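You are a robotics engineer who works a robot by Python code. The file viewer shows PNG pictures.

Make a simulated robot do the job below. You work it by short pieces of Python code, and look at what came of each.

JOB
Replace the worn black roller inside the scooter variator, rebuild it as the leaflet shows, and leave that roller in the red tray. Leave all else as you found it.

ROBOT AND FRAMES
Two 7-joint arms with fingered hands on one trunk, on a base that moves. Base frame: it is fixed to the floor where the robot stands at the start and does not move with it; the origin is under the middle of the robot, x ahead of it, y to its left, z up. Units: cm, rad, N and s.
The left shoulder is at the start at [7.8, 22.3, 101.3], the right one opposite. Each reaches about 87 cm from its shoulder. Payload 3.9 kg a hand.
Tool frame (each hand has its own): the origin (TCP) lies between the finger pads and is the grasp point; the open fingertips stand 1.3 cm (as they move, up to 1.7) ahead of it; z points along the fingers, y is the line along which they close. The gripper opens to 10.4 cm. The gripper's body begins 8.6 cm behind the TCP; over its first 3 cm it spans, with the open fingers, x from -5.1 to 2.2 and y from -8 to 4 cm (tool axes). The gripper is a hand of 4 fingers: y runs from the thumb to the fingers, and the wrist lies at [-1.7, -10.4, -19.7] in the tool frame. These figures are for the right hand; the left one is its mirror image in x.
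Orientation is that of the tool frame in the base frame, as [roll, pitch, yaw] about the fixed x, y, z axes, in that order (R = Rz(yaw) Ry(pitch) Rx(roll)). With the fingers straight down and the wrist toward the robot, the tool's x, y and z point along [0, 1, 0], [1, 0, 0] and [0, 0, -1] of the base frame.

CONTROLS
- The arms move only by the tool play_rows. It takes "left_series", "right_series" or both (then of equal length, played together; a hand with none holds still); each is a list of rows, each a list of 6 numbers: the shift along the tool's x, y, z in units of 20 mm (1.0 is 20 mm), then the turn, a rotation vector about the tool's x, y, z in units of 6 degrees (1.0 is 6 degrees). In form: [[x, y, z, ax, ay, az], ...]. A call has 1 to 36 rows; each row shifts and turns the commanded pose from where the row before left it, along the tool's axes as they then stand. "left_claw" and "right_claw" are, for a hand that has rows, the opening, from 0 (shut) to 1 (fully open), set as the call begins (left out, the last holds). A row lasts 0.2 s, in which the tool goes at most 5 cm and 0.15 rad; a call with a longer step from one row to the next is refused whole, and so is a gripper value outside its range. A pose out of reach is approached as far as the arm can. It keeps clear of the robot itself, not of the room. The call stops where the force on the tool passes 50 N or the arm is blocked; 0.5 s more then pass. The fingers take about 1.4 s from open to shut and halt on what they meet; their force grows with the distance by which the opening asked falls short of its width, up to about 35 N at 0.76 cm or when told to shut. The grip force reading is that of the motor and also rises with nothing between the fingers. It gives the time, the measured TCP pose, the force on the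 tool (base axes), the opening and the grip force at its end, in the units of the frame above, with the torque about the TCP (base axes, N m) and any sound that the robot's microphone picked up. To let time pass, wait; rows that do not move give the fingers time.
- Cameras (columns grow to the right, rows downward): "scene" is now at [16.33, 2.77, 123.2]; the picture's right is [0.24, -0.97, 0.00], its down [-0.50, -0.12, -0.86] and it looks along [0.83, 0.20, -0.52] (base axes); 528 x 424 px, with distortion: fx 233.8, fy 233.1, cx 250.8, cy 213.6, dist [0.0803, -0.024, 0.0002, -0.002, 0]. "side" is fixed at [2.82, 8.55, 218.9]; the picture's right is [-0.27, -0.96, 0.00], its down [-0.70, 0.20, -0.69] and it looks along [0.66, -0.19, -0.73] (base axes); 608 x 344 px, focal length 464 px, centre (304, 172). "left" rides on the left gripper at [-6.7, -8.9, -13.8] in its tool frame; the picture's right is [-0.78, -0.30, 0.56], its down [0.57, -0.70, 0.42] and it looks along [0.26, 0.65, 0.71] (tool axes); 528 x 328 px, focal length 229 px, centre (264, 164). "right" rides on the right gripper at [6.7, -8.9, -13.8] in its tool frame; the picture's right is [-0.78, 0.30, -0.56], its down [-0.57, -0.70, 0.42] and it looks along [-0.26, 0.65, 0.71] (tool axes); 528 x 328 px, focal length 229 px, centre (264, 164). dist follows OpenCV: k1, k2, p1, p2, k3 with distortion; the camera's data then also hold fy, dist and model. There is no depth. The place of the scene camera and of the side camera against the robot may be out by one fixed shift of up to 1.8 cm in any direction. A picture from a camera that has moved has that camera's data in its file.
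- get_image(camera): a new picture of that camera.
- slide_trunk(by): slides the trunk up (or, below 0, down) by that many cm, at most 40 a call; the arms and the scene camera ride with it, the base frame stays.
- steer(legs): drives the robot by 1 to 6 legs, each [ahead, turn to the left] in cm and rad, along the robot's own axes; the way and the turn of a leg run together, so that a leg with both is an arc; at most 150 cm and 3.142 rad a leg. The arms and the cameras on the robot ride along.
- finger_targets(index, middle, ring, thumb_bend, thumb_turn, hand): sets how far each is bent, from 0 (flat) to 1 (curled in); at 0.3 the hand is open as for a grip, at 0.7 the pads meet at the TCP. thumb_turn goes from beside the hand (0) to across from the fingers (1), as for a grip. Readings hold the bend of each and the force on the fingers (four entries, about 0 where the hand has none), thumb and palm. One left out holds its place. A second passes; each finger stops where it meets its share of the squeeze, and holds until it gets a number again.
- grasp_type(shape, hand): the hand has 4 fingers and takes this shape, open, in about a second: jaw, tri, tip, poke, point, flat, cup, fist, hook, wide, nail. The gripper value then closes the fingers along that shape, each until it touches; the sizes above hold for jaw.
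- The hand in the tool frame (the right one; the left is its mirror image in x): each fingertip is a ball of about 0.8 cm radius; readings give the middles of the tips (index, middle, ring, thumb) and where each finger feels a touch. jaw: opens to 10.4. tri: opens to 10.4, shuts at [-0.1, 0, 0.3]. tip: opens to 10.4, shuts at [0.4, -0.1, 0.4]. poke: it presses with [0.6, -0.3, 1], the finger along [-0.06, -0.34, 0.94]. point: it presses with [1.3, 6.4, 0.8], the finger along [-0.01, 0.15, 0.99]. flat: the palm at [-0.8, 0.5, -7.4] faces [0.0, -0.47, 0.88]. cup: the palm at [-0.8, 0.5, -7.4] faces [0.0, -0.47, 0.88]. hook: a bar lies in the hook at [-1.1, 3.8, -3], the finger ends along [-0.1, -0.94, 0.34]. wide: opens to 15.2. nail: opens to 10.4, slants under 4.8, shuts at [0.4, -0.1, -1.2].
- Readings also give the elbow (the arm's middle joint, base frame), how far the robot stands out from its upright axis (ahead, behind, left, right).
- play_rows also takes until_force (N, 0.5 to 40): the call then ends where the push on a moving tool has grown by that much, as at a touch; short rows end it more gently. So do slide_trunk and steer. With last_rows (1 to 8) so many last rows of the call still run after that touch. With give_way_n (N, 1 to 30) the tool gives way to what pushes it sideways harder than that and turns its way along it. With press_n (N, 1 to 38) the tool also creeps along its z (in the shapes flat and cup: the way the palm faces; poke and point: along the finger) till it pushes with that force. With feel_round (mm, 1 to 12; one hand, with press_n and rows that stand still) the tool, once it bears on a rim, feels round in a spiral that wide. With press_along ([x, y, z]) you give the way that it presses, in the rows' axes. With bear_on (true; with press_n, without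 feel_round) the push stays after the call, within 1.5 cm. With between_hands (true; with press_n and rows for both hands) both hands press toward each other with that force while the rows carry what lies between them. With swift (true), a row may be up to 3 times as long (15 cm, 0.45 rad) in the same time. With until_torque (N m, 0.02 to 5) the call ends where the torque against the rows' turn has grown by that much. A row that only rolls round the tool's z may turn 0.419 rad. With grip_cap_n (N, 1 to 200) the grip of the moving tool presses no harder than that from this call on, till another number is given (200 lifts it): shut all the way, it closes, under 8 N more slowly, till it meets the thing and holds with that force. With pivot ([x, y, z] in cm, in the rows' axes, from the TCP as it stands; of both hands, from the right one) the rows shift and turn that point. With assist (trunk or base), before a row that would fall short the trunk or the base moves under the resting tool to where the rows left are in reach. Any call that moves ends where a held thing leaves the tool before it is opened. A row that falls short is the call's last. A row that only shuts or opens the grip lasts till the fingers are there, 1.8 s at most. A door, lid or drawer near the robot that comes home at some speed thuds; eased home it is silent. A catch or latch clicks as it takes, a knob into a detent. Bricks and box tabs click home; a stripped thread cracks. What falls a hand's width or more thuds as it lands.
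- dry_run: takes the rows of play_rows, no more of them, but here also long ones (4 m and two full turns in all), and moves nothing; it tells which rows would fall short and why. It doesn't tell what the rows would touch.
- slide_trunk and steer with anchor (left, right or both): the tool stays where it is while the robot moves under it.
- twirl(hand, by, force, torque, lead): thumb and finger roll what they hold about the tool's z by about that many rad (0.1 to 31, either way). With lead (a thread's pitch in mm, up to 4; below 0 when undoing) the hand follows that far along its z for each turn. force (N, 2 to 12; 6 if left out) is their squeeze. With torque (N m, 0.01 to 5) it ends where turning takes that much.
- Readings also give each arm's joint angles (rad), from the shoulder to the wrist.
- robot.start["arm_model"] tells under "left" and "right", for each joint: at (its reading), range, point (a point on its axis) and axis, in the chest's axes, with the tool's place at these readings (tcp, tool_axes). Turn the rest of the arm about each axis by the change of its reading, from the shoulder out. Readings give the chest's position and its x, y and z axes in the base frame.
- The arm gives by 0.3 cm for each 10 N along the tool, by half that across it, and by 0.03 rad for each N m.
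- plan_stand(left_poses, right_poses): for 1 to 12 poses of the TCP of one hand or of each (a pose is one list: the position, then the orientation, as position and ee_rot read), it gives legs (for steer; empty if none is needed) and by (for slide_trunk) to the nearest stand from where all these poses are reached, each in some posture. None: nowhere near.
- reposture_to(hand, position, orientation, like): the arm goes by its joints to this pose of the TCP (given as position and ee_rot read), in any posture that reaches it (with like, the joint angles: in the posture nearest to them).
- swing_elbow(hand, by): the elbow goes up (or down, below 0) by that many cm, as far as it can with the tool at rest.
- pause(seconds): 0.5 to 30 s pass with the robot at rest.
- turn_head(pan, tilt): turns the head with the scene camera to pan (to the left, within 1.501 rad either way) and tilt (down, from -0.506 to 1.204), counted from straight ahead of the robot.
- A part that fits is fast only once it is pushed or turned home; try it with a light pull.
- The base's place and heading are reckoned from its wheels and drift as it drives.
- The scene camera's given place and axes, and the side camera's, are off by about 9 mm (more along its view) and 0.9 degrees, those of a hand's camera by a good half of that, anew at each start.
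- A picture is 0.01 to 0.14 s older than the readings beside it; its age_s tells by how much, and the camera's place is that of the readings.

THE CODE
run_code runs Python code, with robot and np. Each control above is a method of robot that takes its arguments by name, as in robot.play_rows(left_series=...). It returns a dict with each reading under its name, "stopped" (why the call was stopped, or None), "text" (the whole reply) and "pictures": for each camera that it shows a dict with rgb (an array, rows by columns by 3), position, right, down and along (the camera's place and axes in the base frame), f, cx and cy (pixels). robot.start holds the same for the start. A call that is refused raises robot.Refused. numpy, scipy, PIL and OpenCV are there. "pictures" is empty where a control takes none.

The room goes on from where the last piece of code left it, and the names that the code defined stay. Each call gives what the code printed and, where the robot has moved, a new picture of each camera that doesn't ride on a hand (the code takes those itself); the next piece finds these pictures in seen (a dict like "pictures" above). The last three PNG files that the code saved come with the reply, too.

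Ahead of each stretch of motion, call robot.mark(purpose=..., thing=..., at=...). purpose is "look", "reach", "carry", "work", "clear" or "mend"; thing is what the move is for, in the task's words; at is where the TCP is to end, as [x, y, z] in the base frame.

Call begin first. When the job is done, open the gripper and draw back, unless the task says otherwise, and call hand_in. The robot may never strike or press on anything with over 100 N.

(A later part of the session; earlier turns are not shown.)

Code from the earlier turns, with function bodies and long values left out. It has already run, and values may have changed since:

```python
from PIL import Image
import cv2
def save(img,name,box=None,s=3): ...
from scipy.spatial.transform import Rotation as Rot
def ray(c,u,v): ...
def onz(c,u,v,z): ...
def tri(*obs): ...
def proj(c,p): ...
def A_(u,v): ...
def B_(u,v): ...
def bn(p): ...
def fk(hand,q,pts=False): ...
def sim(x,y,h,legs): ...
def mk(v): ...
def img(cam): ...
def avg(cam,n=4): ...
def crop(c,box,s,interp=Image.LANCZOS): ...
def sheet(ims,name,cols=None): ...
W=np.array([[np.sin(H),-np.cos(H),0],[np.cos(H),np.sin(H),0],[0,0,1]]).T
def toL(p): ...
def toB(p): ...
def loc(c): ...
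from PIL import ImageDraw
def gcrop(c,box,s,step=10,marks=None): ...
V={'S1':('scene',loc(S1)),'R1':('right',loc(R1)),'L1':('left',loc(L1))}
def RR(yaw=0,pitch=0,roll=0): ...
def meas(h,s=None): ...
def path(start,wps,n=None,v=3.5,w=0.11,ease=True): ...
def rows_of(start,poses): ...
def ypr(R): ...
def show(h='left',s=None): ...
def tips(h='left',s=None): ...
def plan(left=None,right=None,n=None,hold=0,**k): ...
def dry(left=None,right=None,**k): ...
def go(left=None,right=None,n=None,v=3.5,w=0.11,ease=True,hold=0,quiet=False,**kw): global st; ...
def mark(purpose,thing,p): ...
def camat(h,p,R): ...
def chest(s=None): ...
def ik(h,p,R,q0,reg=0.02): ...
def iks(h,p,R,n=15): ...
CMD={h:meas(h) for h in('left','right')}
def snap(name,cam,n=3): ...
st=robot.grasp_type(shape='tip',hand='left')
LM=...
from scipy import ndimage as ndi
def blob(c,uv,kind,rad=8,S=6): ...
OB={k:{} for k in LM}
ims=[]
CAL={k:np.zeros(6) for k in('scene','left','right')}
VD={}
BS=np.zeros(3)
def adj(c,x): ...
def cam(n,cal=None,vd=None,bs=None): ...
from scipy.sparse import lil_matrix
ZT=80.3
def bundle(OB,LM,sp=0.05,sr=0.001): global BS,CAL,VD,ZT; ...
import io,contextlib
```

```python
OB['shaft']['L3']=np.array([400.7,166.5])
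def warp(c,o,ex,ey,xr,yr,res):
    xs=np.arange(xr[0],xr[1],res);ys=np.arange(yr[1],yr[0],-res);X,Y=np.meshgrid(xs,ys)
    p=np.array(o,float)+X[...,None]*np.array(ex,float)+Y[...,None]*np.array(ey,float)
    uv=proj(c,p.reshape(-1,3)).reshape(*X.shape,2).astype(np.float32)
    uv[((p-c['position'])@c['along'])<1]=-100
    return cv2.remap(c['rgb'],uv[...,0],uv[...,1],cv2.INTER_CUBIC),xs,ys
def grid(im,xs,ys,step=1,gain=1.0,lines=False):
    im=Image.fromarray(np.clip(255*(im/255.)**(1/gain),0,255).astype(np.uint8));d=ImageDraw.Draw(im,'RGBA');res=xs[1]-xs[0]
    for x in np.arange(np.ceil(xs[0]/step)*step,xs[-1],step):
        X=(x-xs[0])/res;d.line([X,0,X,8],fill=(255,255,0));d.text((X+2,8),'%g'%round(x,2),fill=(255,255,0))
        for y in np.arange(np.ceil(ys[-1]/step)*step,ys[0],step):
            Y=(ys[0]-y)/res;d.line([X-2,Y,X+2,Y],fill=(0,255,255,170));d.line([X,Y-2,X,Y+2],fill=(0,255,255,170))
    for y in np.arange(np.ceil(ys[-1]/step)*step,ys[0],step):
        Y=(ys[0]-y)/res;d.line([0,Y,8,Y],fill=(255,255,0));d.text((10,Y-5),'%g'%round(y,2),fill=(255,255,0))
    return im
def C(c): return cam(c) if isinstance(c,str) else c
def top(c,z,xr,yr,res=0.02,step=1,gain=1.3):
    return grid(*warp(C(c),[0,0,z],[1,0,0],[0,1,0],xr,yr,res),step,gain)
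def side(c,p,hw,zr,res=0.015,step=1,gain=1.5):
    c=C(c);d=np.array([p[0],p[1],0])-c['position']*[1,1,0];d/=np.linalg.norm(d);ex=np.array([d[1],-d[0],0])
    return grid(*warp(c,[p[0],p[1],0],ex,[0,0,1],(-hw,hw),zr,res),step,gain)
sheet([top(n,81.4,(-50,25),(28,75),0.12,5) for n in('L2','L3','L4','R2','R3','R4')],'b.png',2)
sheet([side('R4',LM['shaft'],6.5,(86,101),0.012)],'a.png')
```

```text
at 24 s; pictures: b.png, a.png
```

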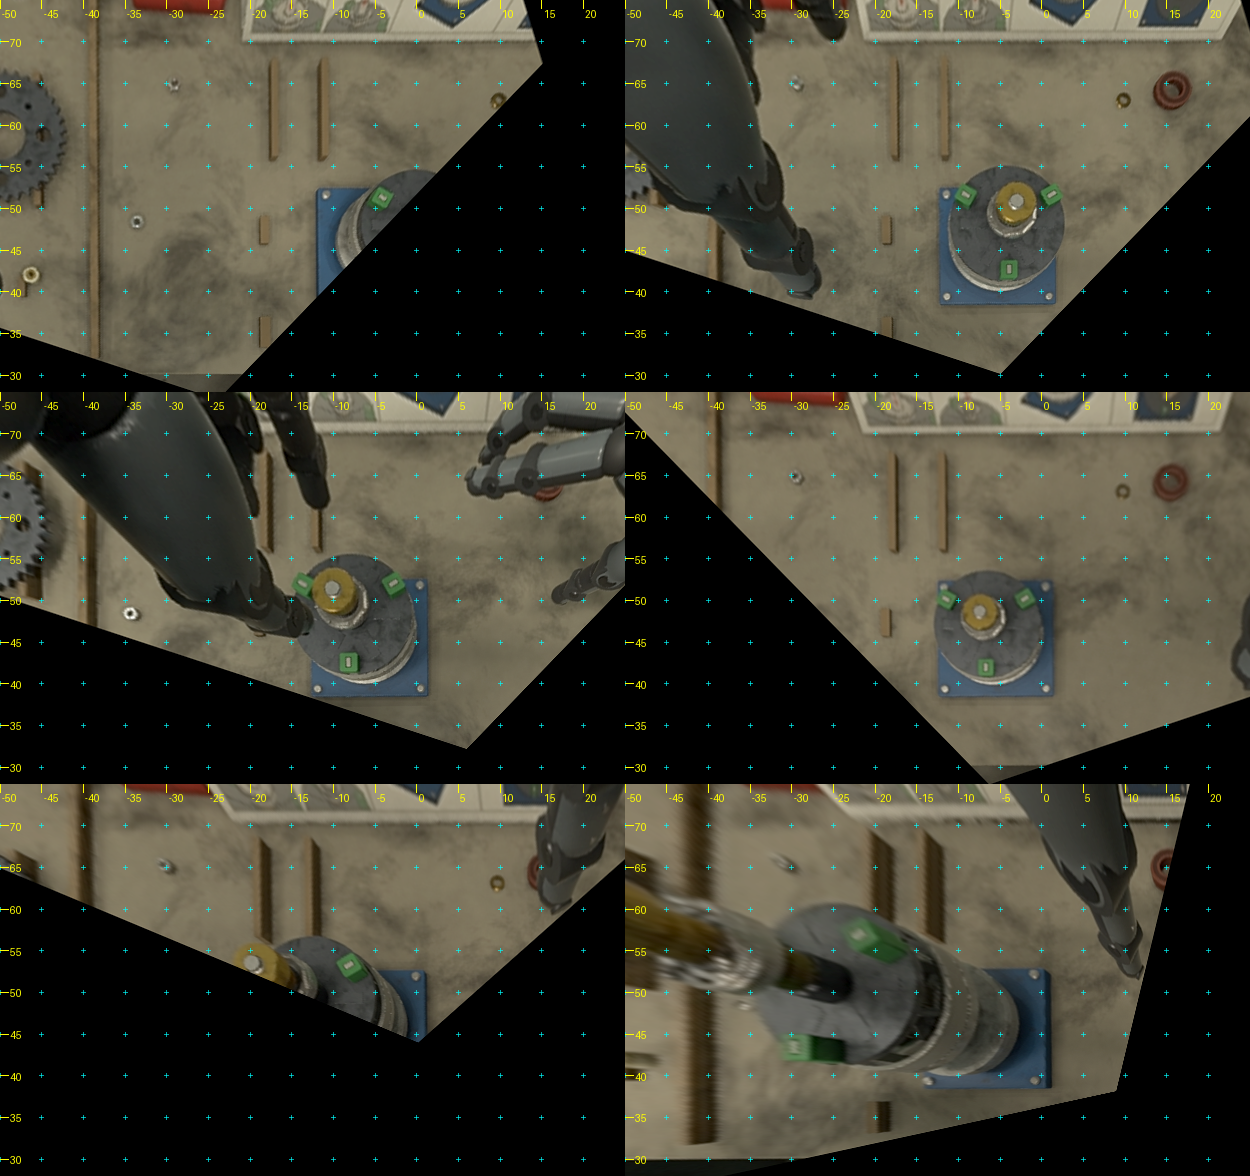

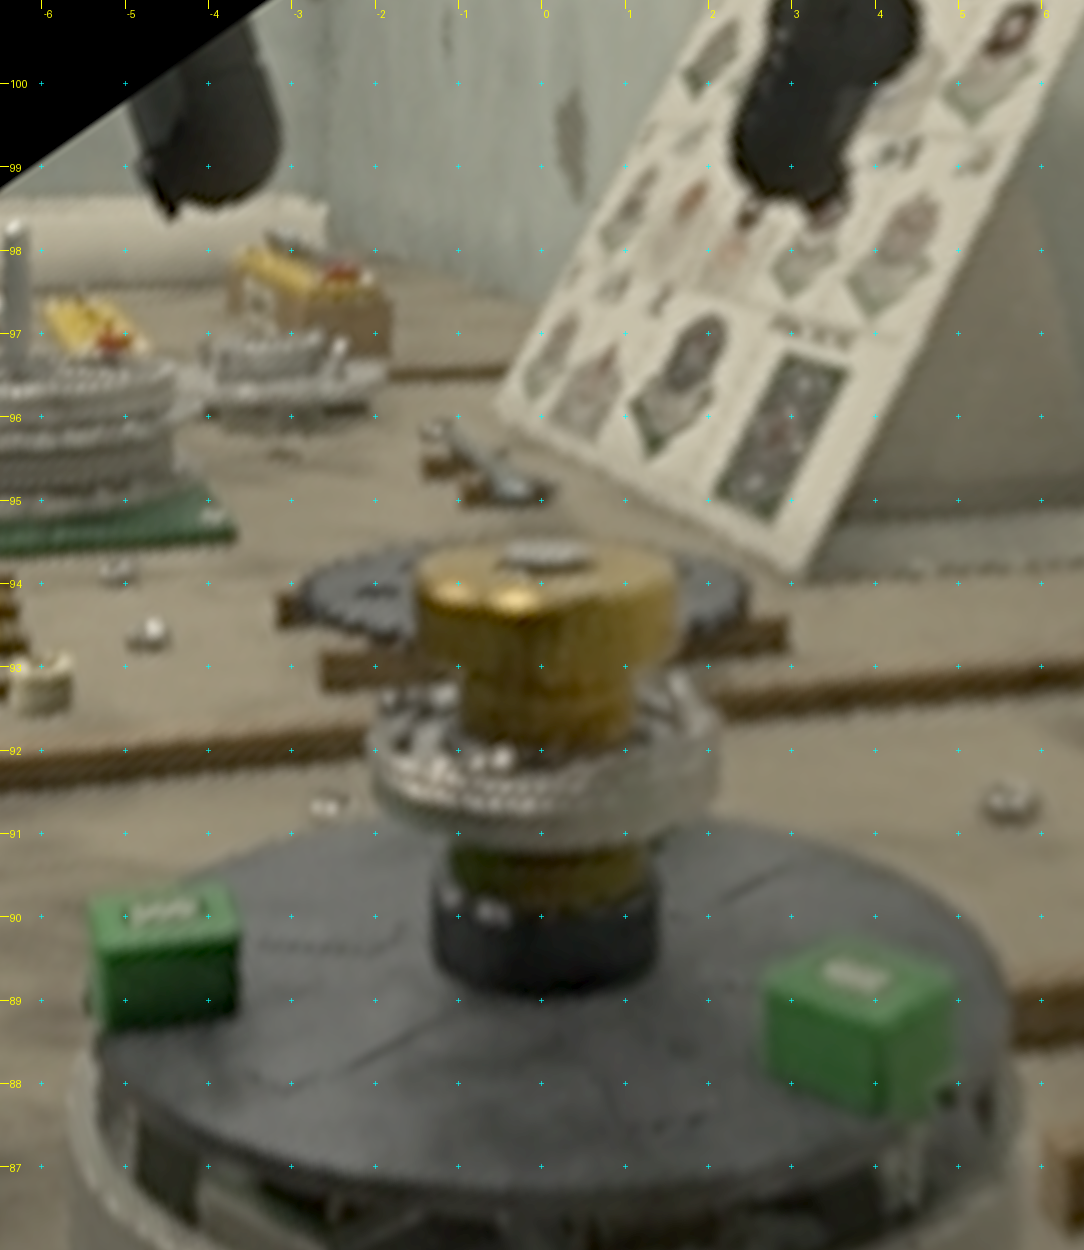

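```python
def gray(a): 
    g=np.log(a.astype(np.float32).mean(2)+10);return cv2.GaussianBlur(g,(0,0),1.2)-cv2.GaussianBlur(g,(0,0),10)
def tmatch(views,ref='R2',z=None,res=0.1,xr=(-60,26),yr=(31,70),pw=22,stepc=4.0):
    z=z or ZT;Wp={}
    for n in views:
        a,xs,ys=warp(cam(n),[0,0,z],[1,0,0],[0,1,0],xr,yr,res);f=a.astype(float)
        ok=(f[...,0]>50)&(f[...,0]>1.02*f[...,1])&(f[...,0]<1.25*f[...,1])&(f[...,1]>1.05*f[...,2])&(f[...,1]<1.5*f[...,2])
        Wp[n]=(gray(a),ndi.minimum_filter(ndi.binary_closing(ok,iterations=1).astype(np.uint8),2*pw+9,mode='constant')>0)
    cnt=0
    for i in range(pw+8,len(ys)-pw-8,int(stepc/res)):
        for j in range(pw+8,len(xs)-pw-8,int(stepc/res)):
            vs=[n for n in views if Wp[n][1][i,j]]
            if len(vs)<2: continue
            t=Wp[vs[0]][0][i-pw:i+pw+1,j-pw:j+pw+1];o={}
            if t.std()<0.012: continue
            for n in vs:
                m=cv2.matchTemplate(Wp[n][0][i-pw-6:i+pw+7,j-pw-6:j+pw+7],t,cv2.TM_CCOEFF_NORMED);a,b=np.unravel_index(m.argmax(),m.shape)
                if m.max()<0.8 or min(a,b)<1 or max(a,b)>11: continue
                da=.5*(m[a-1,b]-m[a+1,b])/(m[a-1,b]-2*m[a,b]+m[a+1,b]);db=.5*(m[a,b-1]-m[a,b+1])/(m[a,b-1]-2*m[a,b]+m[a,b+1])
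                o[n]=proj(cam(n),[xs[j]+(b+db-6)*res,ys[i]-(a+da-6)*res,z])[0]
            if len(o)>=2: k='T%d_%d'%(i,j);OB[k]=o;LM[k]=np.array([xs[j],ys[i],z]);cnt+=1
    print('patches',cnt)
ZT=81.4
tmatch(['L3','R2','L2','L4','R1','L1','S2','S1','R3','R4'])
with contextlib.redirect_stdout(io.StringIO()):
    for i in range(3): bundle(OB,LM)
bundle(OB,LM)
def circ(im,c,p,r,box,s,col=(255,0,255)):
    c=C(c);d=np.array(p)-c['position'];d/=np.linalg.norm(d);a=np.cross(d,[0,0,1]);a/=np.linalg.norm(a);b=np.cross(d,a);t=np.linspace(0,2*np.pi,30)[:,None]
    uv=(proj(c,p+r*(np.cos(t)*a+np.sin(t)*b))-box[:2]+.5)*s;dr=ImageDraw.Draw(im)
    for x,y in uv: dr.ellipse([x-1,y-1,x+1,y+1],fill=col)
def bright(c,g=1.8):
    c=dict(C(c));c['rgb']=(255*(c['rgb']/255.)**(1/g)).astype(np.uint8);return c
ims=[]
for n,box in(('R4',(130,0,260,90)),('L4',(210,150,320,290))):
    im=gcrop(bright(n),box,6)
    for i in(0,3): circ(im,n,tips()[i],0.8,np.array(box),6)
    ims.append(im)
sheet(ims,'a.png');print(tips())
```

```text
patches 61
L1 25 med 0.06 max 2.36 [ 0.    0.05 -0.04] [-0.07  0.01 -0.  ]
L2 36 med 0.05 max 1.30 [ 0.01 -0.01  0.  ] [0.04 0.02 0.02]
L3 33 med 0.08 max 1.08 [-0.03  0.01  0.03] [ 0.01 -0.05 -0.03]
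L4 22 med 0.11 max 0.44 [ 0.02 -0.04  0.  ] [0.03 0.01 0.  ]
R1 32 med 0.10 max 0.47 [-0.01  0.02  0.06] [-0.05  0.01  0.02]
R2 43 med 0.07 max 1.11 [ 0.03  0.   -0.06] [ 0.02 -0.01  0.  ]
R3 15 med 0.11 max 0.62 [-0.02 -0.01  0.03] [ 0.    0.03 -0.02]
R4 13 med 0.14 max 0.37 [ 0.   -0.01 -0.03] [ 0.03 -0.04 -0.01]
S1 63 med 0.06 max 0.42 [-0.    0.    0.06] [-0.01  0.02  0.01]
S2 60 med 0.05 max 0.36 [-0.01 -0.   -0.05] [ 0.01 -0.02 -0.01]
scene [-1.27 -0.06  0.61] [0.35 0.24 0.57] sd [0.14 0.19 0.14]
left [0.13 0.06 0.03] [ 0.32  0.06 -0.3 ] sd [0.1  0.17 0.12]
right [-0.24 -0.28  0.36] [-0.1  -0.45 -0.24] sd [0.17 0.11 0.1 ]
base [-0.02  0.13  0.  ] ZT 81.60040143183075 0.17413349777593892
shaft [-5.52 45.2  94.41] [0.11 0.1  0.17]
pA [-5.5  40.66 90.6 ] [0.11 0.1  0.17]
pB [-9.44 47.42 90.63] [0.11 0.1  0.17]
pC [-1.62 47.47 90.61] [0.11 0.09 0.17]
FR [ 0.46 39.31 82.73] [0.11 0.1  0.18]
BR [ 0.34 51.21 82.68] [0.11 0.1  0.18]
BL [-11.57  51.14  82.83] [0.12 0.1  0.19]
FL [-11.43  39.25  82.72] [0.11 0.1  0.18]
[[ -4.35  48.2   99.58]
 [ -6.49  44.6  104.58]
 [ -8.35  44.24 105.45]
 [ -5.38  41.51  99.74]]
at 24 s; pictures: a.png
```

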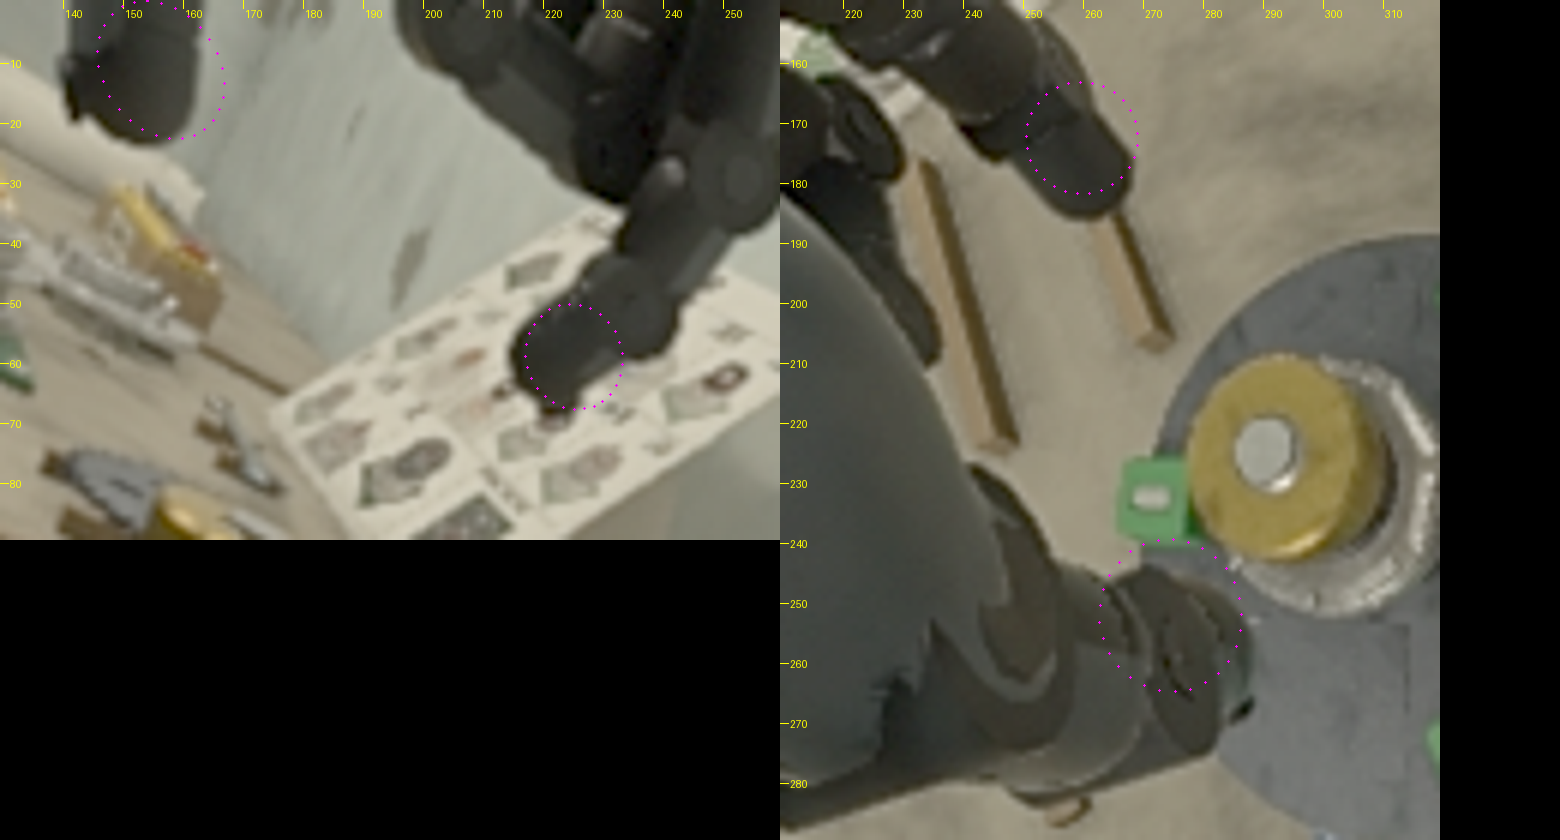

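```python
FIX=[('R4',tips()[0],(222.6,58.3),1.2),('R4',tips()[3],(152.2,12.8),1.5),('L4',tips()[0],(260,176.3),1.3),('L4',tips()[3],(275.5,256.5),1.6)]
def bundle(OB,LM,sp=0.05,sr=0.001,its=40,quiet=False):
    global CAL,VD,BS,ZT
    ks=[k for k in OB if len(OB[k])>=2];vs=sorted({n for k in ks for n in OB[k]});cs=list(CAL)
    x0=np.r_[np.concatenate([CAL[c] for c in cs]),BS,ZT,np.concatenate([VD.get(n,np.zeros(6)) for n in vs]),np.concatenate([LM[k] for k in ks])]
    ov=22+6*len(vs)
    idx={n:[i for i,k in enumerate(ks) if n in OB[k]] for n in vs};uv={n:np.array([OB[ks[i]][n] for i in idx[n]]) for n in vs}
    tb=[i for i,k in enumerate(ks) if k.startswith('T')]
    def un(x): return {c:x[6*i:6*i+6] for i,c in enumerate(cs)},x[18:21],x[21],{n:x[22+6*i:28+6*i] for i,n in enumerate(vs)},x[ov:].reshape(-1,3)
    def f(x):
        cal,bs,zt,vd,X=un(x);r=[]
        for n in vs:
            e=(proj(cam(n,cal,vd,bs),X[idx[n]])-uv[n]).ravel()/0.25;r.append(e/(1+(e/3)**2)**.25)
        r.append((X[tb,2]-zt)/0.02)
        r.append(x[:18]/np.tile([.4]*3+[.008]*3,3));r.append(bs/[.3,.3,.005]);r.append([(zt-80)/3]);r.append(x[22:ov]/np.tile([sp]*3+[sr]*3,len(vs)))
        for n,p,u,s in FIX: r.append((proj(cam(n,cal,vd,bs),p)[0]-u)/s)
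        return np.concatenate(r)
    m=len(f(x0));J=lil_matrix((m,len(x0)));o=0
    for j,n in enumerate(vs):
        for i in idx[n]:
            J[o:o+2,:21]=1;J[o:o+2,22+6*j:28+6*j]=1;J[o:o+2,ov+3*i:ov+3*i+3]=1;o+=2
    for i in tb: J[o,21]=1;J[o,ov+3*i+2]=1;o+=1
    for i in range(ov): J[o+i,i]=1
    J[o+ov:,:ov]=1
    from scipy.optimize._numdiff import approx_derivative,group_columns
    J=J.tocsr();grp=group_columns(J);x=x0;lam=1e-8
    for it in range(its):
        Jx=approx_derivative(f,x,sparsity=(J,grp),method='2-point');r0=f(x);A=(Jx.T@Jx).toarray()
        dx=-np.linalg.solve(A+lam*np.diag(np.diag(A)),Jx.T@r0)
        if (f(x+dx)**2).sum()<(r0**2).sum(): x=x+dx;lam/=10
        else: lam=max(lam*100,1e-8)
        if np.abs(dx).max()<1e-4: break
    CAL,BS,ZT,vd,X=un(x);VD.update(vd)
    for k,p in zip(ks,X): LM[k]=p
    sd=np.sqrt(np.diag(np.linalg.inv(A)))
    for n in vs:
        e=np.linalg.norm(proj(cam(n),X[idx[n]])-uv[n],axis=1)
        if not quiet: print(n,len(e),'med %.2f max %.2f'%(np.median(e),e.max()),VD[n][:3],np.degrees(VD[n][3:]))
    for i,c in enumerate(cs): print(c,CAL[c][:3],np.degrees(CAL[c][3:]),'sd',sd[6*i:6*i+3])
    print('ZT',ZT,sd[21],'fix',[(proj(cam(n),p)[0]-u).round(1).tolist() for n,p,u,s in FIX])
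    for i,k in enumerate(ks):
        if k[0] not in 'TQ': print(k,LM[k],sd[ov+3*i:ov+3*i+3])
bundle(OB,LM,quiet=True)
sheet([top('L4',94.2,(-9,-2),(42,49),0.012),top('R2',94.2,(-9,-2),(42,49),0.012),top('L2',82.1,(-24,-14),(42,52),0.0172),top('L4',90.6,(-12,1),(38.5,51.5),0.0223)],'a.png',2)
```

```text
scene [-1.11 -0.29  0.58] [0.36 0.23 0.58] sd [0.11 0.1  0.11]
left [ 0.11 -0.21 -0.05] [ 0.34  0.05 -0.29] sd [0.07 0.07 0.08]
right [ 0.02 -0.35  0.37] [-0.09 -0.44 -0.22] sd [0.08 0.07 0.08]
ZT 81.81093167433923 0.07633356327021203 fix [[-0.1, 1.3], [1.2, -0.6], [0.2, -0.6], [-0.5, -0.9]]
shaft [-5.37 45.35 94.61] [0.06 0.05 0.07]
pA [-5.34 40.82 90.8 ] [0.06 0.05 0.07]
pB [-9.28 47.58 90.83] [0.06 0.05 0.08]
pC [-1.47 47.62 90.81] [0.06 0.05 0.07]
FR [ 0.6  39.47 82.94] [0.06 0.05 0.08]
BR [ 0.5  51.36 82.89] [0.07 0.06 0.08]
BL [-11.42  51.31  83.05] [0.07 0.06 0.1 ]
FL [-11.28  39.41  82.92] [0.07 0.05 0.08]
at 24 s; pictures: a.png
```

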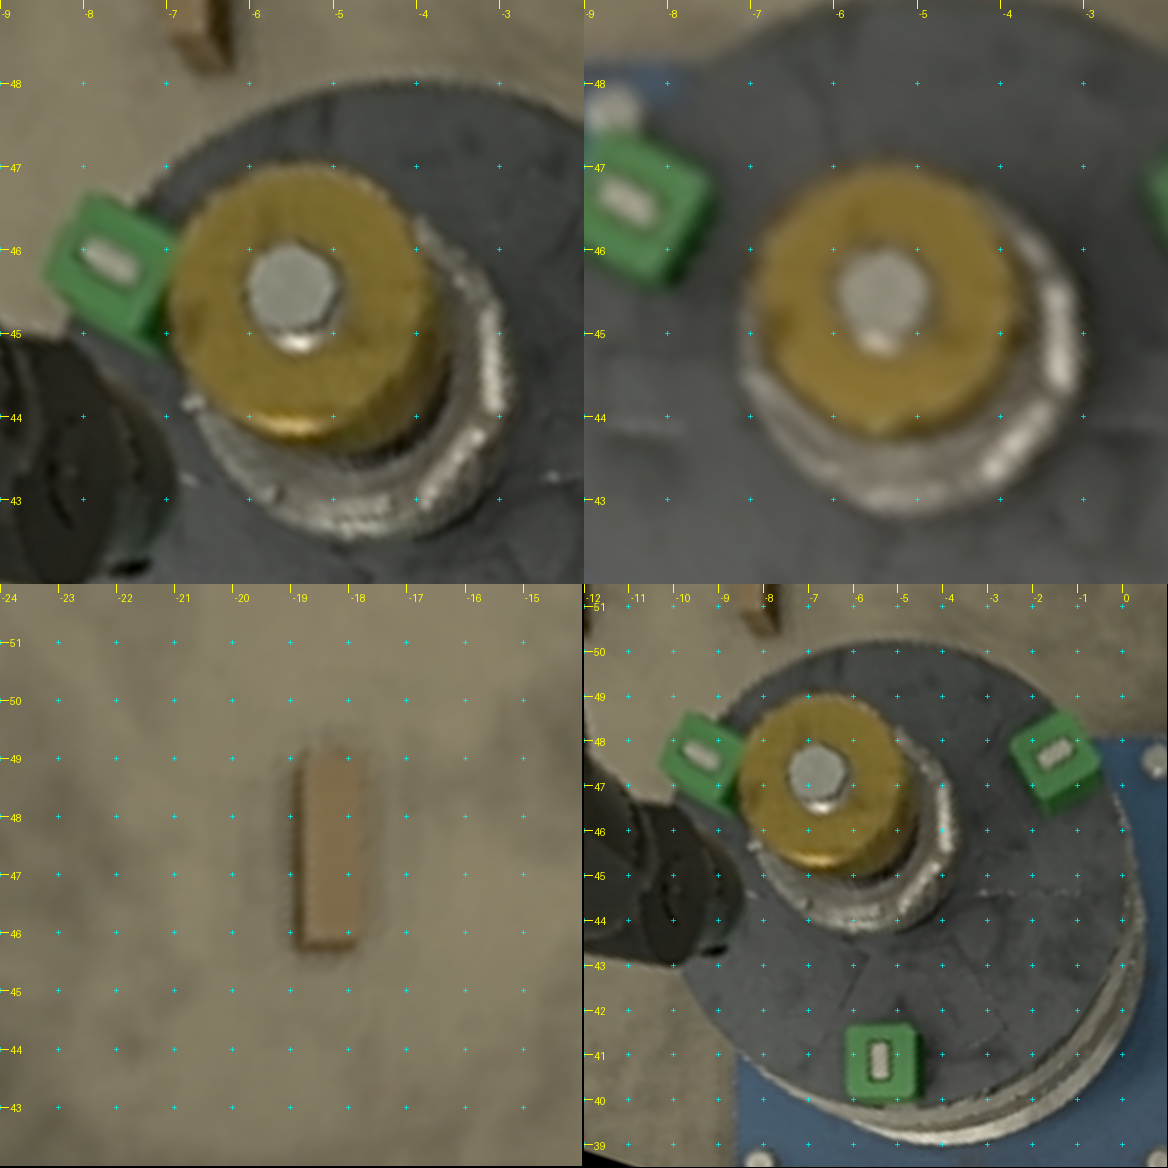

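```python
SH=np.array([-5.37,45.35,0])
def pinch(h='left',s=None):
    t=tips(h,s);return (t[0]+t[3])/2
def live(k,n=2):
    c=loc(avg(k,n));return adj(c,CAL[k]+(VD['R4'] if k=='right' else 0))
def still(n=1,h='left',quiet=False,**kw):
    global st
    st=robot.play_rows(**{h+'_series':[[0.]*6]*n},**kw)
    if st['stopped'] or 'press_n' in kw: CMD[h]=meas(h)
    if not quiet: show(h)
    return st
_show=show
def show(h='left',s=None):
    s=s or st;p,R=meas(h,s)
    print(h,'t',s['time'],'p',p,'ypr',ypr(R),'c-m',CMD[h][0]-p,'F',np.array(s[h+'_contact_force'])@W,'M',np.array(s[h+'_moment'])@W,'w',s[h+'_grip_width'],'g',s[h+'_grasp_force'],'ff',s[h+'_finger forces'],'pinch',pinch(h,s),'stop',s['stopped'])
    ex=[l for l in s['text'].split('\n') if not any(l.startswith(k) for k in('time','left_','right_','trunk','robot x','stands','chest','head','stops so','left joints','right joints'))]
    if ex: print('   ',ex)
def look(p=None,zr=(88,98),hw=5,name='a.png',box=(205,140,345,280)):
    global cR,cL
    cR=live('right');cL=live('left');p=SH if p is None else p
    sheet([side(cR,p,hw,zr,(zr[1]-zr[0])/700),gcrop(bright(cL,1.4),box,700/(box[2]-box[0]))],name)
mark('reach','top nut of the variator',[-5.85,45.45,94.3])
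go(left=[([-5.83,45.46,97],RR()),([-5.85,45.47,94.3],RR())],v=1.5,left_claw=0.42)
still(1,left_claw=0.0,grip_cap_n=5);print(st['left_fingertips'])
look()
```

```text
left t 25.6 p [-5.83 45.39 94.41] ypr [-0.05  0.03 -0.06] c-m [-0.02  0.08 -0.11] F [-0.48  0.47 -0.3 ] M [0.02 0.03 0.05] w 4.34 g 0.1 ff [0.0, 0.0, 0.0, 0.1, 0.0, 0.0] pinch [-5.38 45.28 94.09] stop None
left t 27.1 p [-5.84 45.42 94.4 ] ypr [-0.05  0.03 -0.06] c-m [-0.01  0.05 -0.1 ] F [-0.64  0.63  0.  ] M [ 0.04 -0.01  0.02] w 2.73 g 4.0 ff [3.8, 0.1, 0.0, 0.0, 2.6, 0.0] pinch [-5.4  45.33 94.01] stop None
[[-0.92, 2.07, 0.5], [1.14, -0.31, -5.07], [3.02, -0.66, -5.91], [0.03, -2.25, 0.29]]
at 27 s; pictures: scene, side, a.png
```

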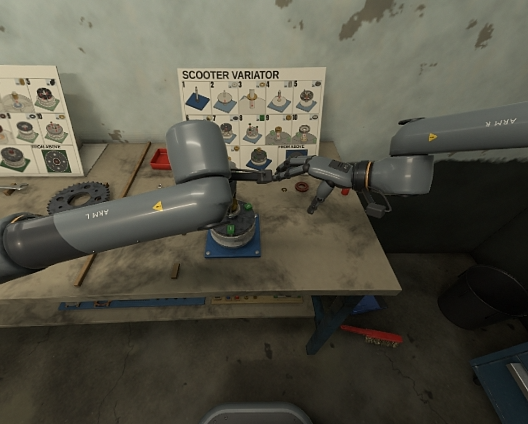

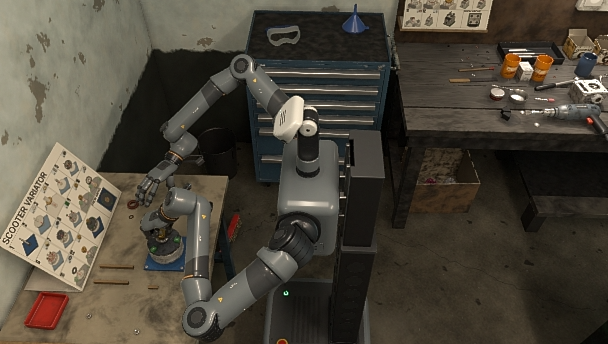

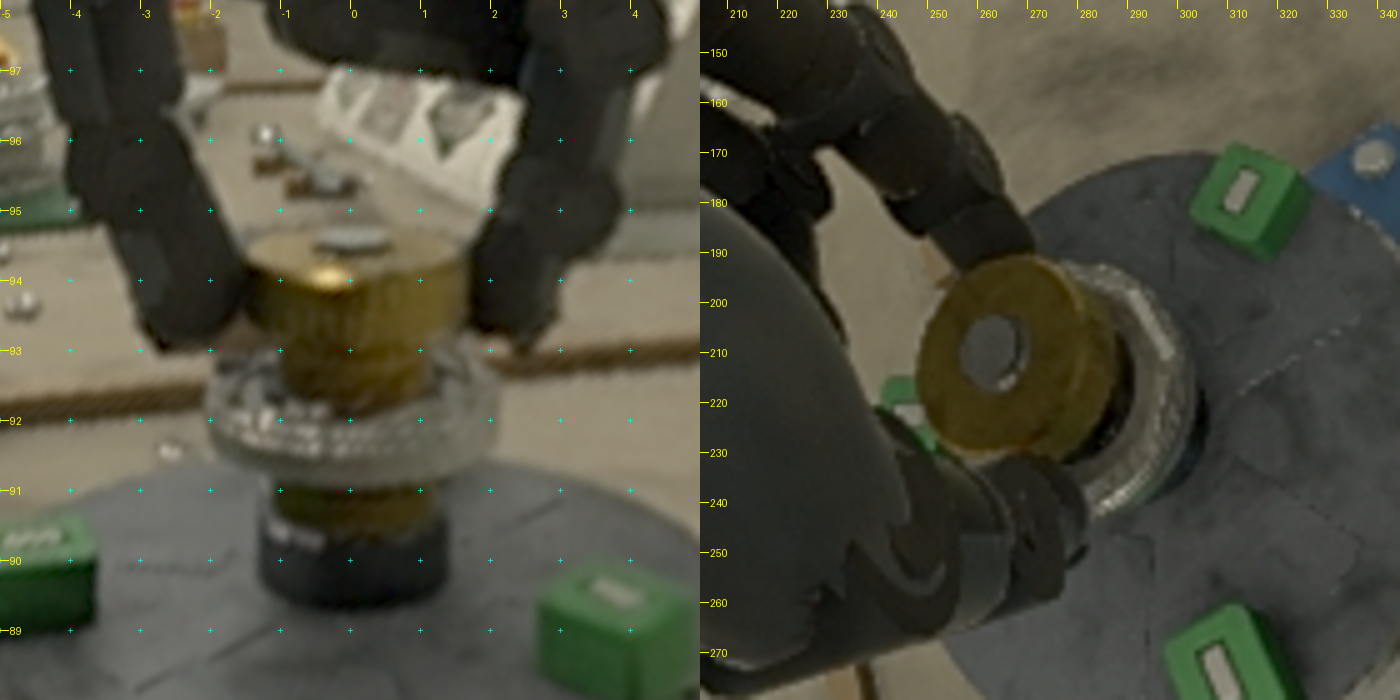

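```python
cR0,cL0=cR,cL
mark('work','top nut of the variator',[-5.85,45.47,94.5])
st=robot.twirl(hand='left',by=-6.28,force=8,lead=-1.5);CMD['left']=meas('left');show();print(st['left_fingertips'])
look()
```

```text
left t 62.0 p [-5.12 45.29 94.62] ypr [-0.16  0.15  0.29] c-m [0. 0. 0.] F [0.57 0.19 0.5 ] M [ 0.    0.   -0.02] w 3.8 g 0.1 ff [0.0, 0.0, 0.0, 0.0, 0.1, 0.0] pinch [-4.74 45.22 94.21] stop None
    ['fingers rolled: -6.283', 'strokes: 3']
[[-0.8, 2.62, 0.44], [1.04, -0.34, -4.64], [2.97, -0.64, -5.39], [0.03, -2.76, 0.38]]
at 62 s; pictures: scene, side, a.png
```

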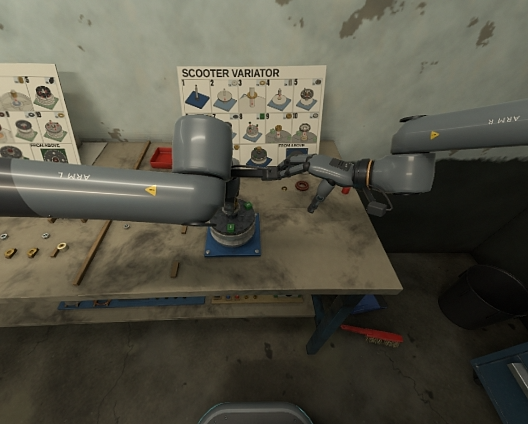

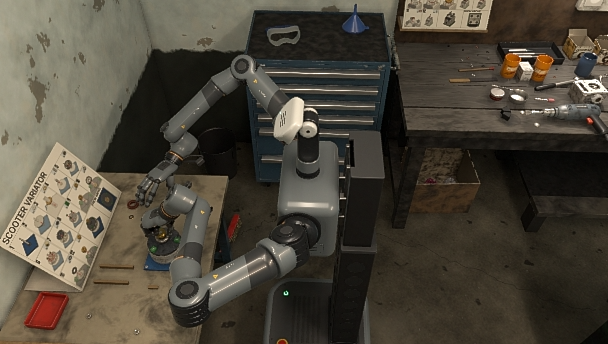

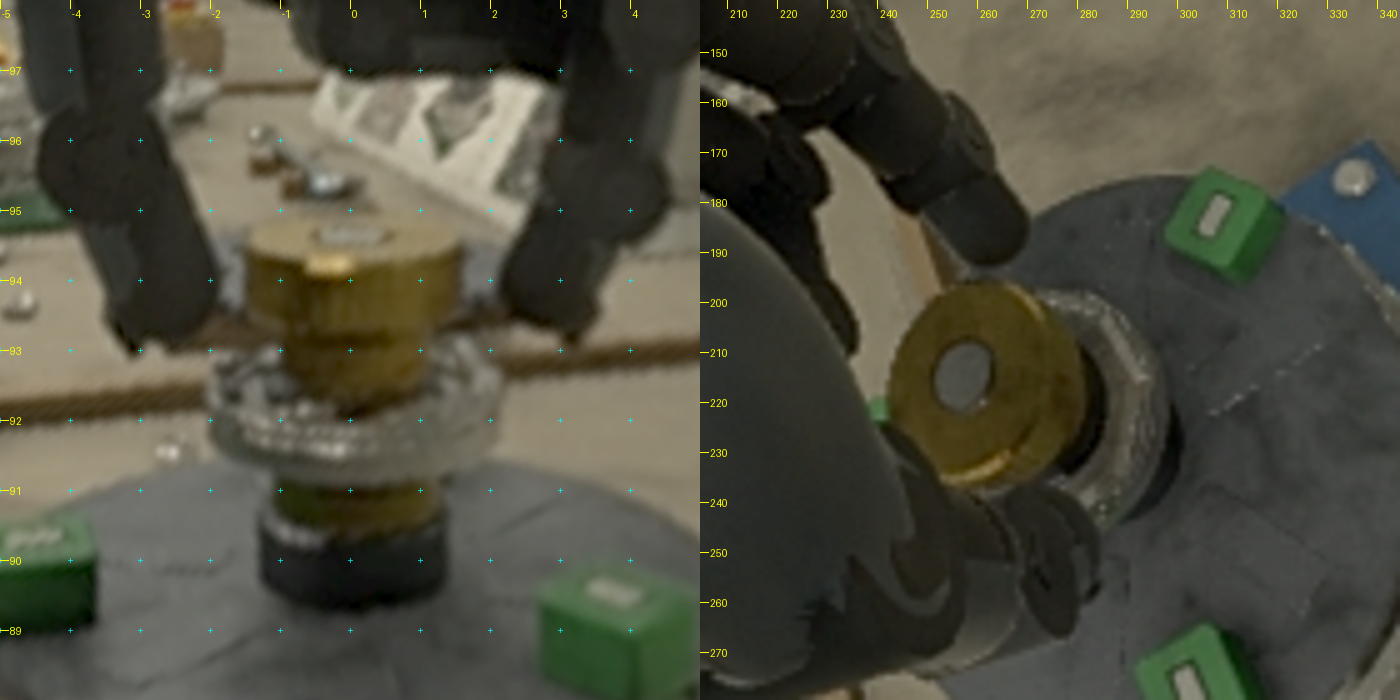

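```python
print(st['text'])
def posts(c,keys=('pA','pB','pC')):
    for k in keys:
        uv=proj(c,LM[k])[0];b=blob(c,uv,'post' if k[0]=='p' else 'screw',rad=9)
        if b is not None: print(k,(b-uv).round(2),onz(c,*b,LM[k][2])-LM[k])
posts(cL0);posts(cL);posts(cR0,('pA','pC','FR'));posts(cR,('pA','pC','FR'))
sheet([top(cL0,94.4,(-9,-2),(42,49),0.012),top(cL,94.55,(-9,-2),(42,49),0.012)],'a.png')
```

```text
time: 62.0
left_position: [99.05, 31.08, 94.62]
left_ee_rot: [3.139, -0.005, 2.809]
left_contact_force: [0.6, 0.0, 0.5]
left_mean force: [0.1, -0.25, 0.04]
left_moment: [0.0, 0.0, -0.02]
left_grip_width: 3.8
left_grasp_force: 0.1
left_shape: tip
left_bend: [0.56, 0.93, 0.95, 0.55, 1.0]
left_finger forces: [0.0, 0.0, 0.0, 0.0, 0.1, 0.0]
left_fingertips: [[-0.8, 2.62, 0.44], [1.04, -0.34, -4.64], [2.97, -0.64, -5.39], [0.03, -2.76, 0.38]]
left_joint angles: [1.414, 1.093, -1.407, 2.295, 0.885, -1.374, 1.616]
left_elbow: [59.27, 22.8, 116.81]
right_position: [114.9, 31.14, 92.39]
right_ee_rot: [2.576, -0.118, -2.44]
right_contact_force: [-0.3, -0.2, 0.5]
right_mean force: [0.06, 0.02, 0.05]
right_moment: [0.01, 0.02, 0.04]
right_grip_width: 10.37
right_grasp_force: 0.1
right_shape: jaw
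right_bend: [0.3, 0.3, 0.3, 0.3, 0.98]
right_finger forces: [0.1, 0.1, 0.0, 0.1, 0.0, 0.1]
right_fingertips: [[1.13, 5.86, 0.34], [-1.18, 6.03, 0.42], [-3.53, 6.09, 0.05], [0.08, -5.93, 0.03]]
right_joint angles: [1.866, 1.244, -2.183, 1.724, -2.426, -0.492, -1.993]
right_elbow: [135.36, -7.64, 125.58]
trunk travel left (down, up): [-58.0, 36.0]
robot x, y, heading: [87.28, -20.31, 1.241]
stands out: [64.4, 24.4, 47.4, 49.4]
chest position: [87.19, -20.01, 112.68]
chest axes: [[0.3239, 0.9461, -0.0002], [-0.9461, 0.3239, 0.0], [0.0001, 0.0002, 1.0]]
head pan, tilt: [0.0, 0.85]
stops so far: 1
fingers rolled: -6.283
strokes: 3
pA [0.09 2.23] [-0.06 -0.14  0.  ]
pB [0.25 1.34] [-0.01 -0.14  0.  ]
pC [-0.14  1.25] [-0.07 -0.1   0.  ]
pA [1.52 1.27] [ 0.08 -0.13  0.  ]
pC [1.31 1.26] [ 0.05 -0.19  0.  ]
pC [0.61 0.22] [0.01 0.06 0.  ]
FR [0.25 0.2 ] [0.02 0.02 0.  ]
pC [ 0.12 -0.03] [-0.01  0.02  0.  ]
FR [0.23 0.16] [0.01 0.02 0.  ]
at 62 s; pictures: a.png
```

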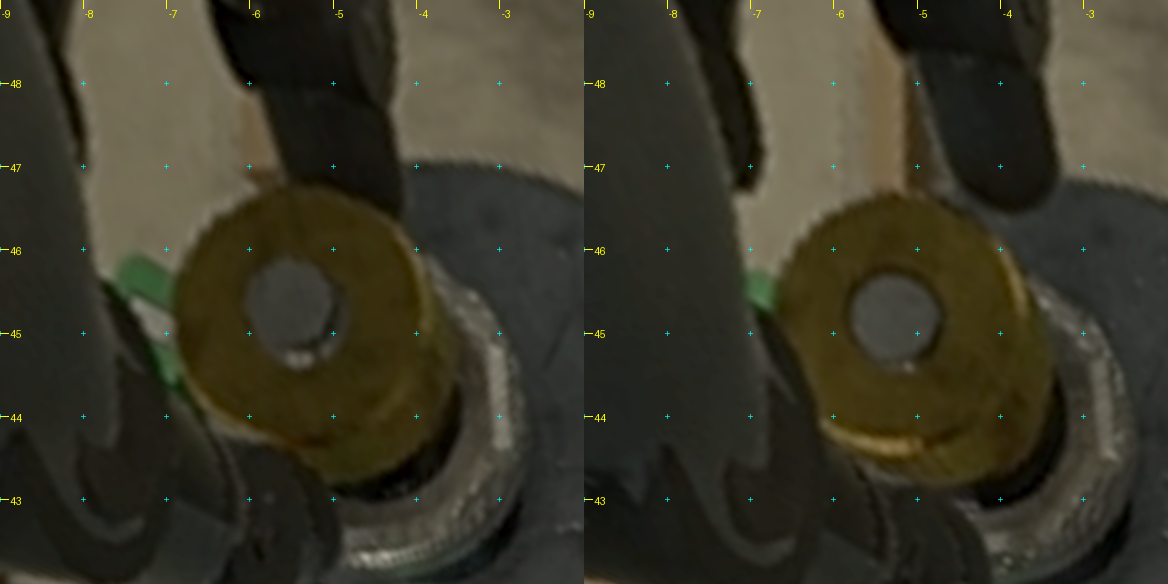

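```python
SH=np.array([-5.38,45.31,0])
DT=np.array([-0.44,-0.09,0.39])
def tp(p,R,d=None): return (np.array(p,float)-R@(DT if d is None else d),R)
def arc(c,y0,y1,z0,z1=None,d=None,step=7.5):
    n=max(1,int(np.ceil(abs(y1-y0)/step)));z1=z0 if z1 is None else z1
    return [tp([c[0],c[1],z0+(z1-z0)*t],RR(y0+(y1-y0)*t),d) for t in np.linspace(0,1,n+1)[1:]]
a,e=plan(left=arc(SH,0,-120,94.1)+arc(SH,-120,60,94.1),w=0.2);print(len(a['left_series']),robot.dry_run(**a)['text'])
q=np.array(st['left_joint angles'])
for y in range(-120,91,30):
    q,e,m,el=ik('left',*tp([SH[0],SH[1],94.1],RR(y)),q);print(y,q,round(m,2),el)
```

```text
32 every row is in reach
left fingertips at the last pose, as now bent (base frame): [[97.4, 33.5, 94.1], [97.9, 30.0, 99.1], [96.6, 28.5, 99.9], [100.3, 28.9, 94.2]]
-120 [ 1.23  0.89 -0.96  1.66  2.06 -1.45 -1.1 ] 0.55 [-37.15  26.53 111.6 ]
-90 [ 1.09  1.03 -0.89  1.92  1.81 -1.18 -0.54] 0.59 [-41.17  23.3  110.35]
-60 [ 1.01  1.12 -0.91  2.15  1.39 -1.04  0.16] 0.37 [-43.43  20.94 110.03]
-30 [ 1.02  1.12 -1.    2.27  0.96 -1.19  0.89] 0.24 [-43.27  21.08 109.86]
0 [ 1.36  1.11 -1.36  2.3   0.87 -1.39  1.59] 0.21 [-40.82  23.86 115.9 ]
30 [ 1.78  0.96 -1.71  2.22  1.15 -1.52  2.2 ] 0.29 [-34.61  26.32 124.18]
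60 [ 2.06  0.73 -1.9   2.03  1.6  -1.54  2.62] 0.38 [-26.72  26.53 130.01]
90 [ 2.21  0.51 -2.04  1.76  2.07 -1.54  2.87] 0.13 [-19.67  25.69 132.24]
at 62 s; pictures: scene, side
```

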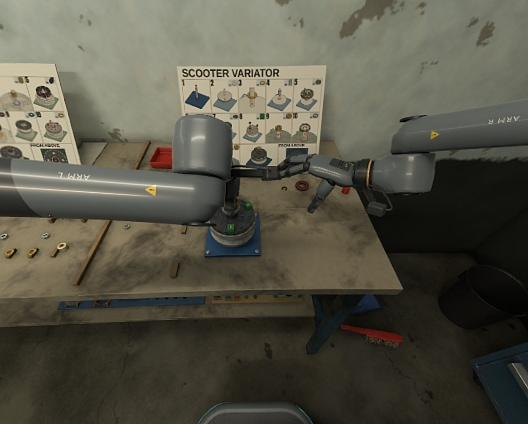

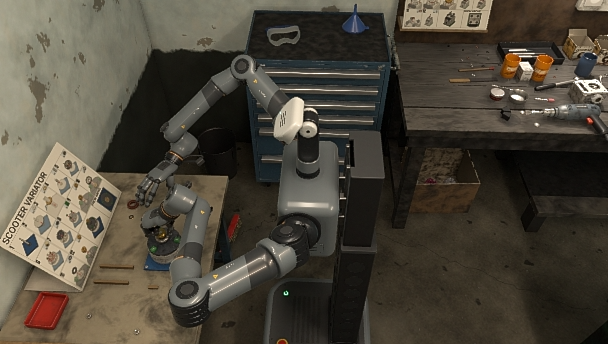

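```python
def yaw_now(): return ypr(CMD['left'][1])[0]
def wind(y1,z,claw,c=None,d=None):
    c=SH if c is None else c
    z0=(CMD['left'][0]+CMD['left'][1]@(DT if d is None else d))[2]
    wp=arc(c,yaw_now(),y1,z0,z,d)
    try: go(left=wp,w=0.3,left_claw=claw,quiet=True)
    except robot.Refused as e:
        print('refused',e);go(left=wp,w=0.12,left_claw=claw,quiet=True)
def meanF(h='left'):
    m=st.get(h+'_mean force');return None if m is None else np.array(m)@W
mark('work','top nut of the variator',[-5.8,45.4,94.6])
wind(-150,94.15,0.42);show();snap('L5','left')
still(1,left_claw=0.0,grip_cap_n=7)
go(left=arc(SH,-150,30,94.15),w=0.12,press_n=2,press_along=[0,0,-1]);snap('L6','left')
look()
```

```text
refused row 2 steps farther than a row can; nothing moved
left t 67.7 p [-5.05 45.7  94.68] ypr [-150.22    0.15    0.  ] c-m [ 0.1  -0.24 -0.14] F [ 0.19  0.38 -0.6 ] M [-0.01  0.03  0.01] w 4.3 g 0.0 ff [0.0, 0.1, 0.0, 0.0, 0.0, 0.1] pinch [-5.49 45.51 94.31] stop None
left t 69.2 p [-5.04 45.65 94.69] ypr [-150.1     0.15    0.  ] c-m [ 0.09 -0.19 -0.15] F [-0.39 -2.25  0.  ] M [-0.03  0.01  0.06] w 2.76 g 7.1 ff [6.6, 0.0, 0.0, 0.1, 5.4, 0.0] pinch [-5.46 45.46 94.4 ] stop None
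left t 76.0 p [-5.68 45.21 94.88] ypr [30.1  -0.21 -0.06] c-m [0. 0. 0.] F [ 3.35  0.72 -2.8 ] M [ 0.01 -0.03 -0.03] w 2.61 g 7.4 ff [6.0, 0.1, 0.1, 0.1, 6.9, 0.0] pinch [-5.23 45.2  94.54] stop None
at 76 s; pictures: scene, side, a.png
```

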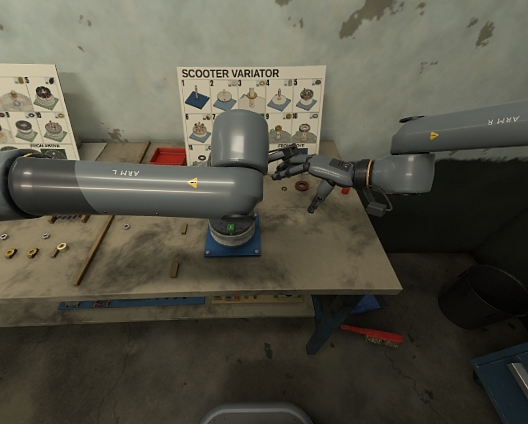

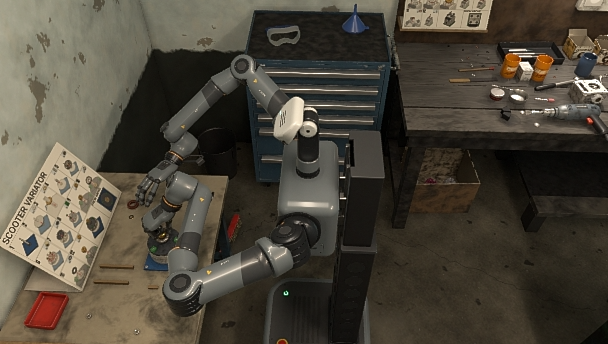

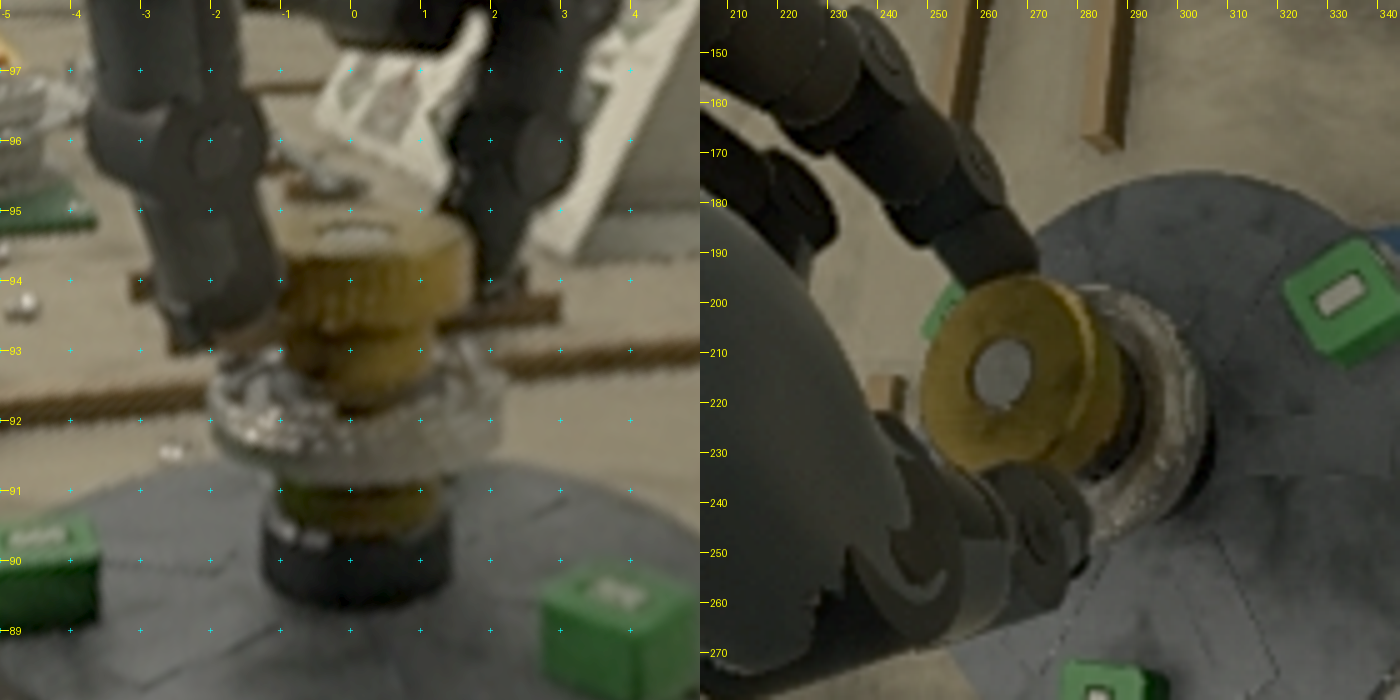

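```python
def raw(poses,h='left',hold=0,**kw):
    global st
    st=robot.play_rows(**{h+'_series':rows_of(CMD[h],poses)+[[0.]*6]*hold},**kw)
    CMD[h]=poses[-1]
    if st['stopped'] or 'press_n' in kw or 'give_way_n' in kw: CMD[h]=meas(h)
    return st
def sync(h='left'):
    CMD[h]=(meas(h)[0],CMD[h][1] if Rot.from_matrix(CMD[h][1].T@meas(h)[1]).magnitude()<0.01 else meas(h)[1])
def wind(y1,z,claw,c=None,d=None):
    c=SH if c is None else c;y0=yaw_now();pe,Re=tp([c[0],c[1],z],RR(y1),d);pm=np.array([c[0],c[1],pe[2]])
    n=int(np.ceil(abs(y1-y0)/21))
    ps=[((CMD['left'][0]+pm)/2,RR(y0)),(pm,RR(y0))]+[(pm,RR(y0+(y1-y0)*t)) for t in np.linspace(0,1,n+1)[1:]]+[(pe,Re)]
    raw(ps,left_claw=claw)
def undo_stroke(z,claw=0.42,y0=-150,y1=30,d=None,cap=7):
    wind(y0,z,claw,d=d);sync();e=pinch()
    still(1,left_claw=0.0,grip_cap_n=cap,quiet=True);f0=np.array(st['left_contact_force'])@W;z0=pinch()[2];p0=pinch()
    go(left=arc(SH,y0,y1,(CMD['left'][0]+CMD['left'][1]@(DT if d is None else d))[2],d=d),w=0.13,press_n=2,press_along=[0,0,-1],quiet=True)
    print('open',e,'shut',p0,'F0',f0,'end',pinch(),'F',np.array(st['left_contact_force'])@W,'w',st['left_grip_width'],st['stopped'])
    return pinch()[2]-z0
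turns=1.5;SH=np.array([-5.35,45.30,0])
for i in range(4):
    dz=undo_stroke(93.95+0.15*turns);turns+=0.5
    if dz>0.6 or st['stopped']: break
print(turns,st['time']);look()
```

```text
open [-5.52 45.37 94.25] shut [-5.46 45.37 94.18] F0 [ 0.17 -1.74 -0.2 ] end [-5.09 45.4  94.41] F [ 3.08  1.8  -2.4 ] w 2.69 None
open [-5.68 45.34 94.25] shut [-5.62 45.39 94.19] F0 [-0.68 -1.4   0.2 ] end [-5.02 45.34 94.5 ] F [ 4.91  2.63 -1.8 ] w 2.62 None
open [-5.65 45.1  94.44] shut [-5.69 45.35 94.43] F0 [-0.66 -0.23  1.1 ] end [-5.03 45.41 94.57] F [ 6.41  5.05 -1.1 ] w 2.71 None
open [-5.66 45.12 94.53] shut [-5.67 45.38 94.51] F0 [-0.6   0.22 -0.9 ] end [-5.   45.49 94.75] F [ 5.31  4.25 -1.5 ] w 2.46 None
3.5 118.8
at 119 s; pictures: scene, side, a.png
```

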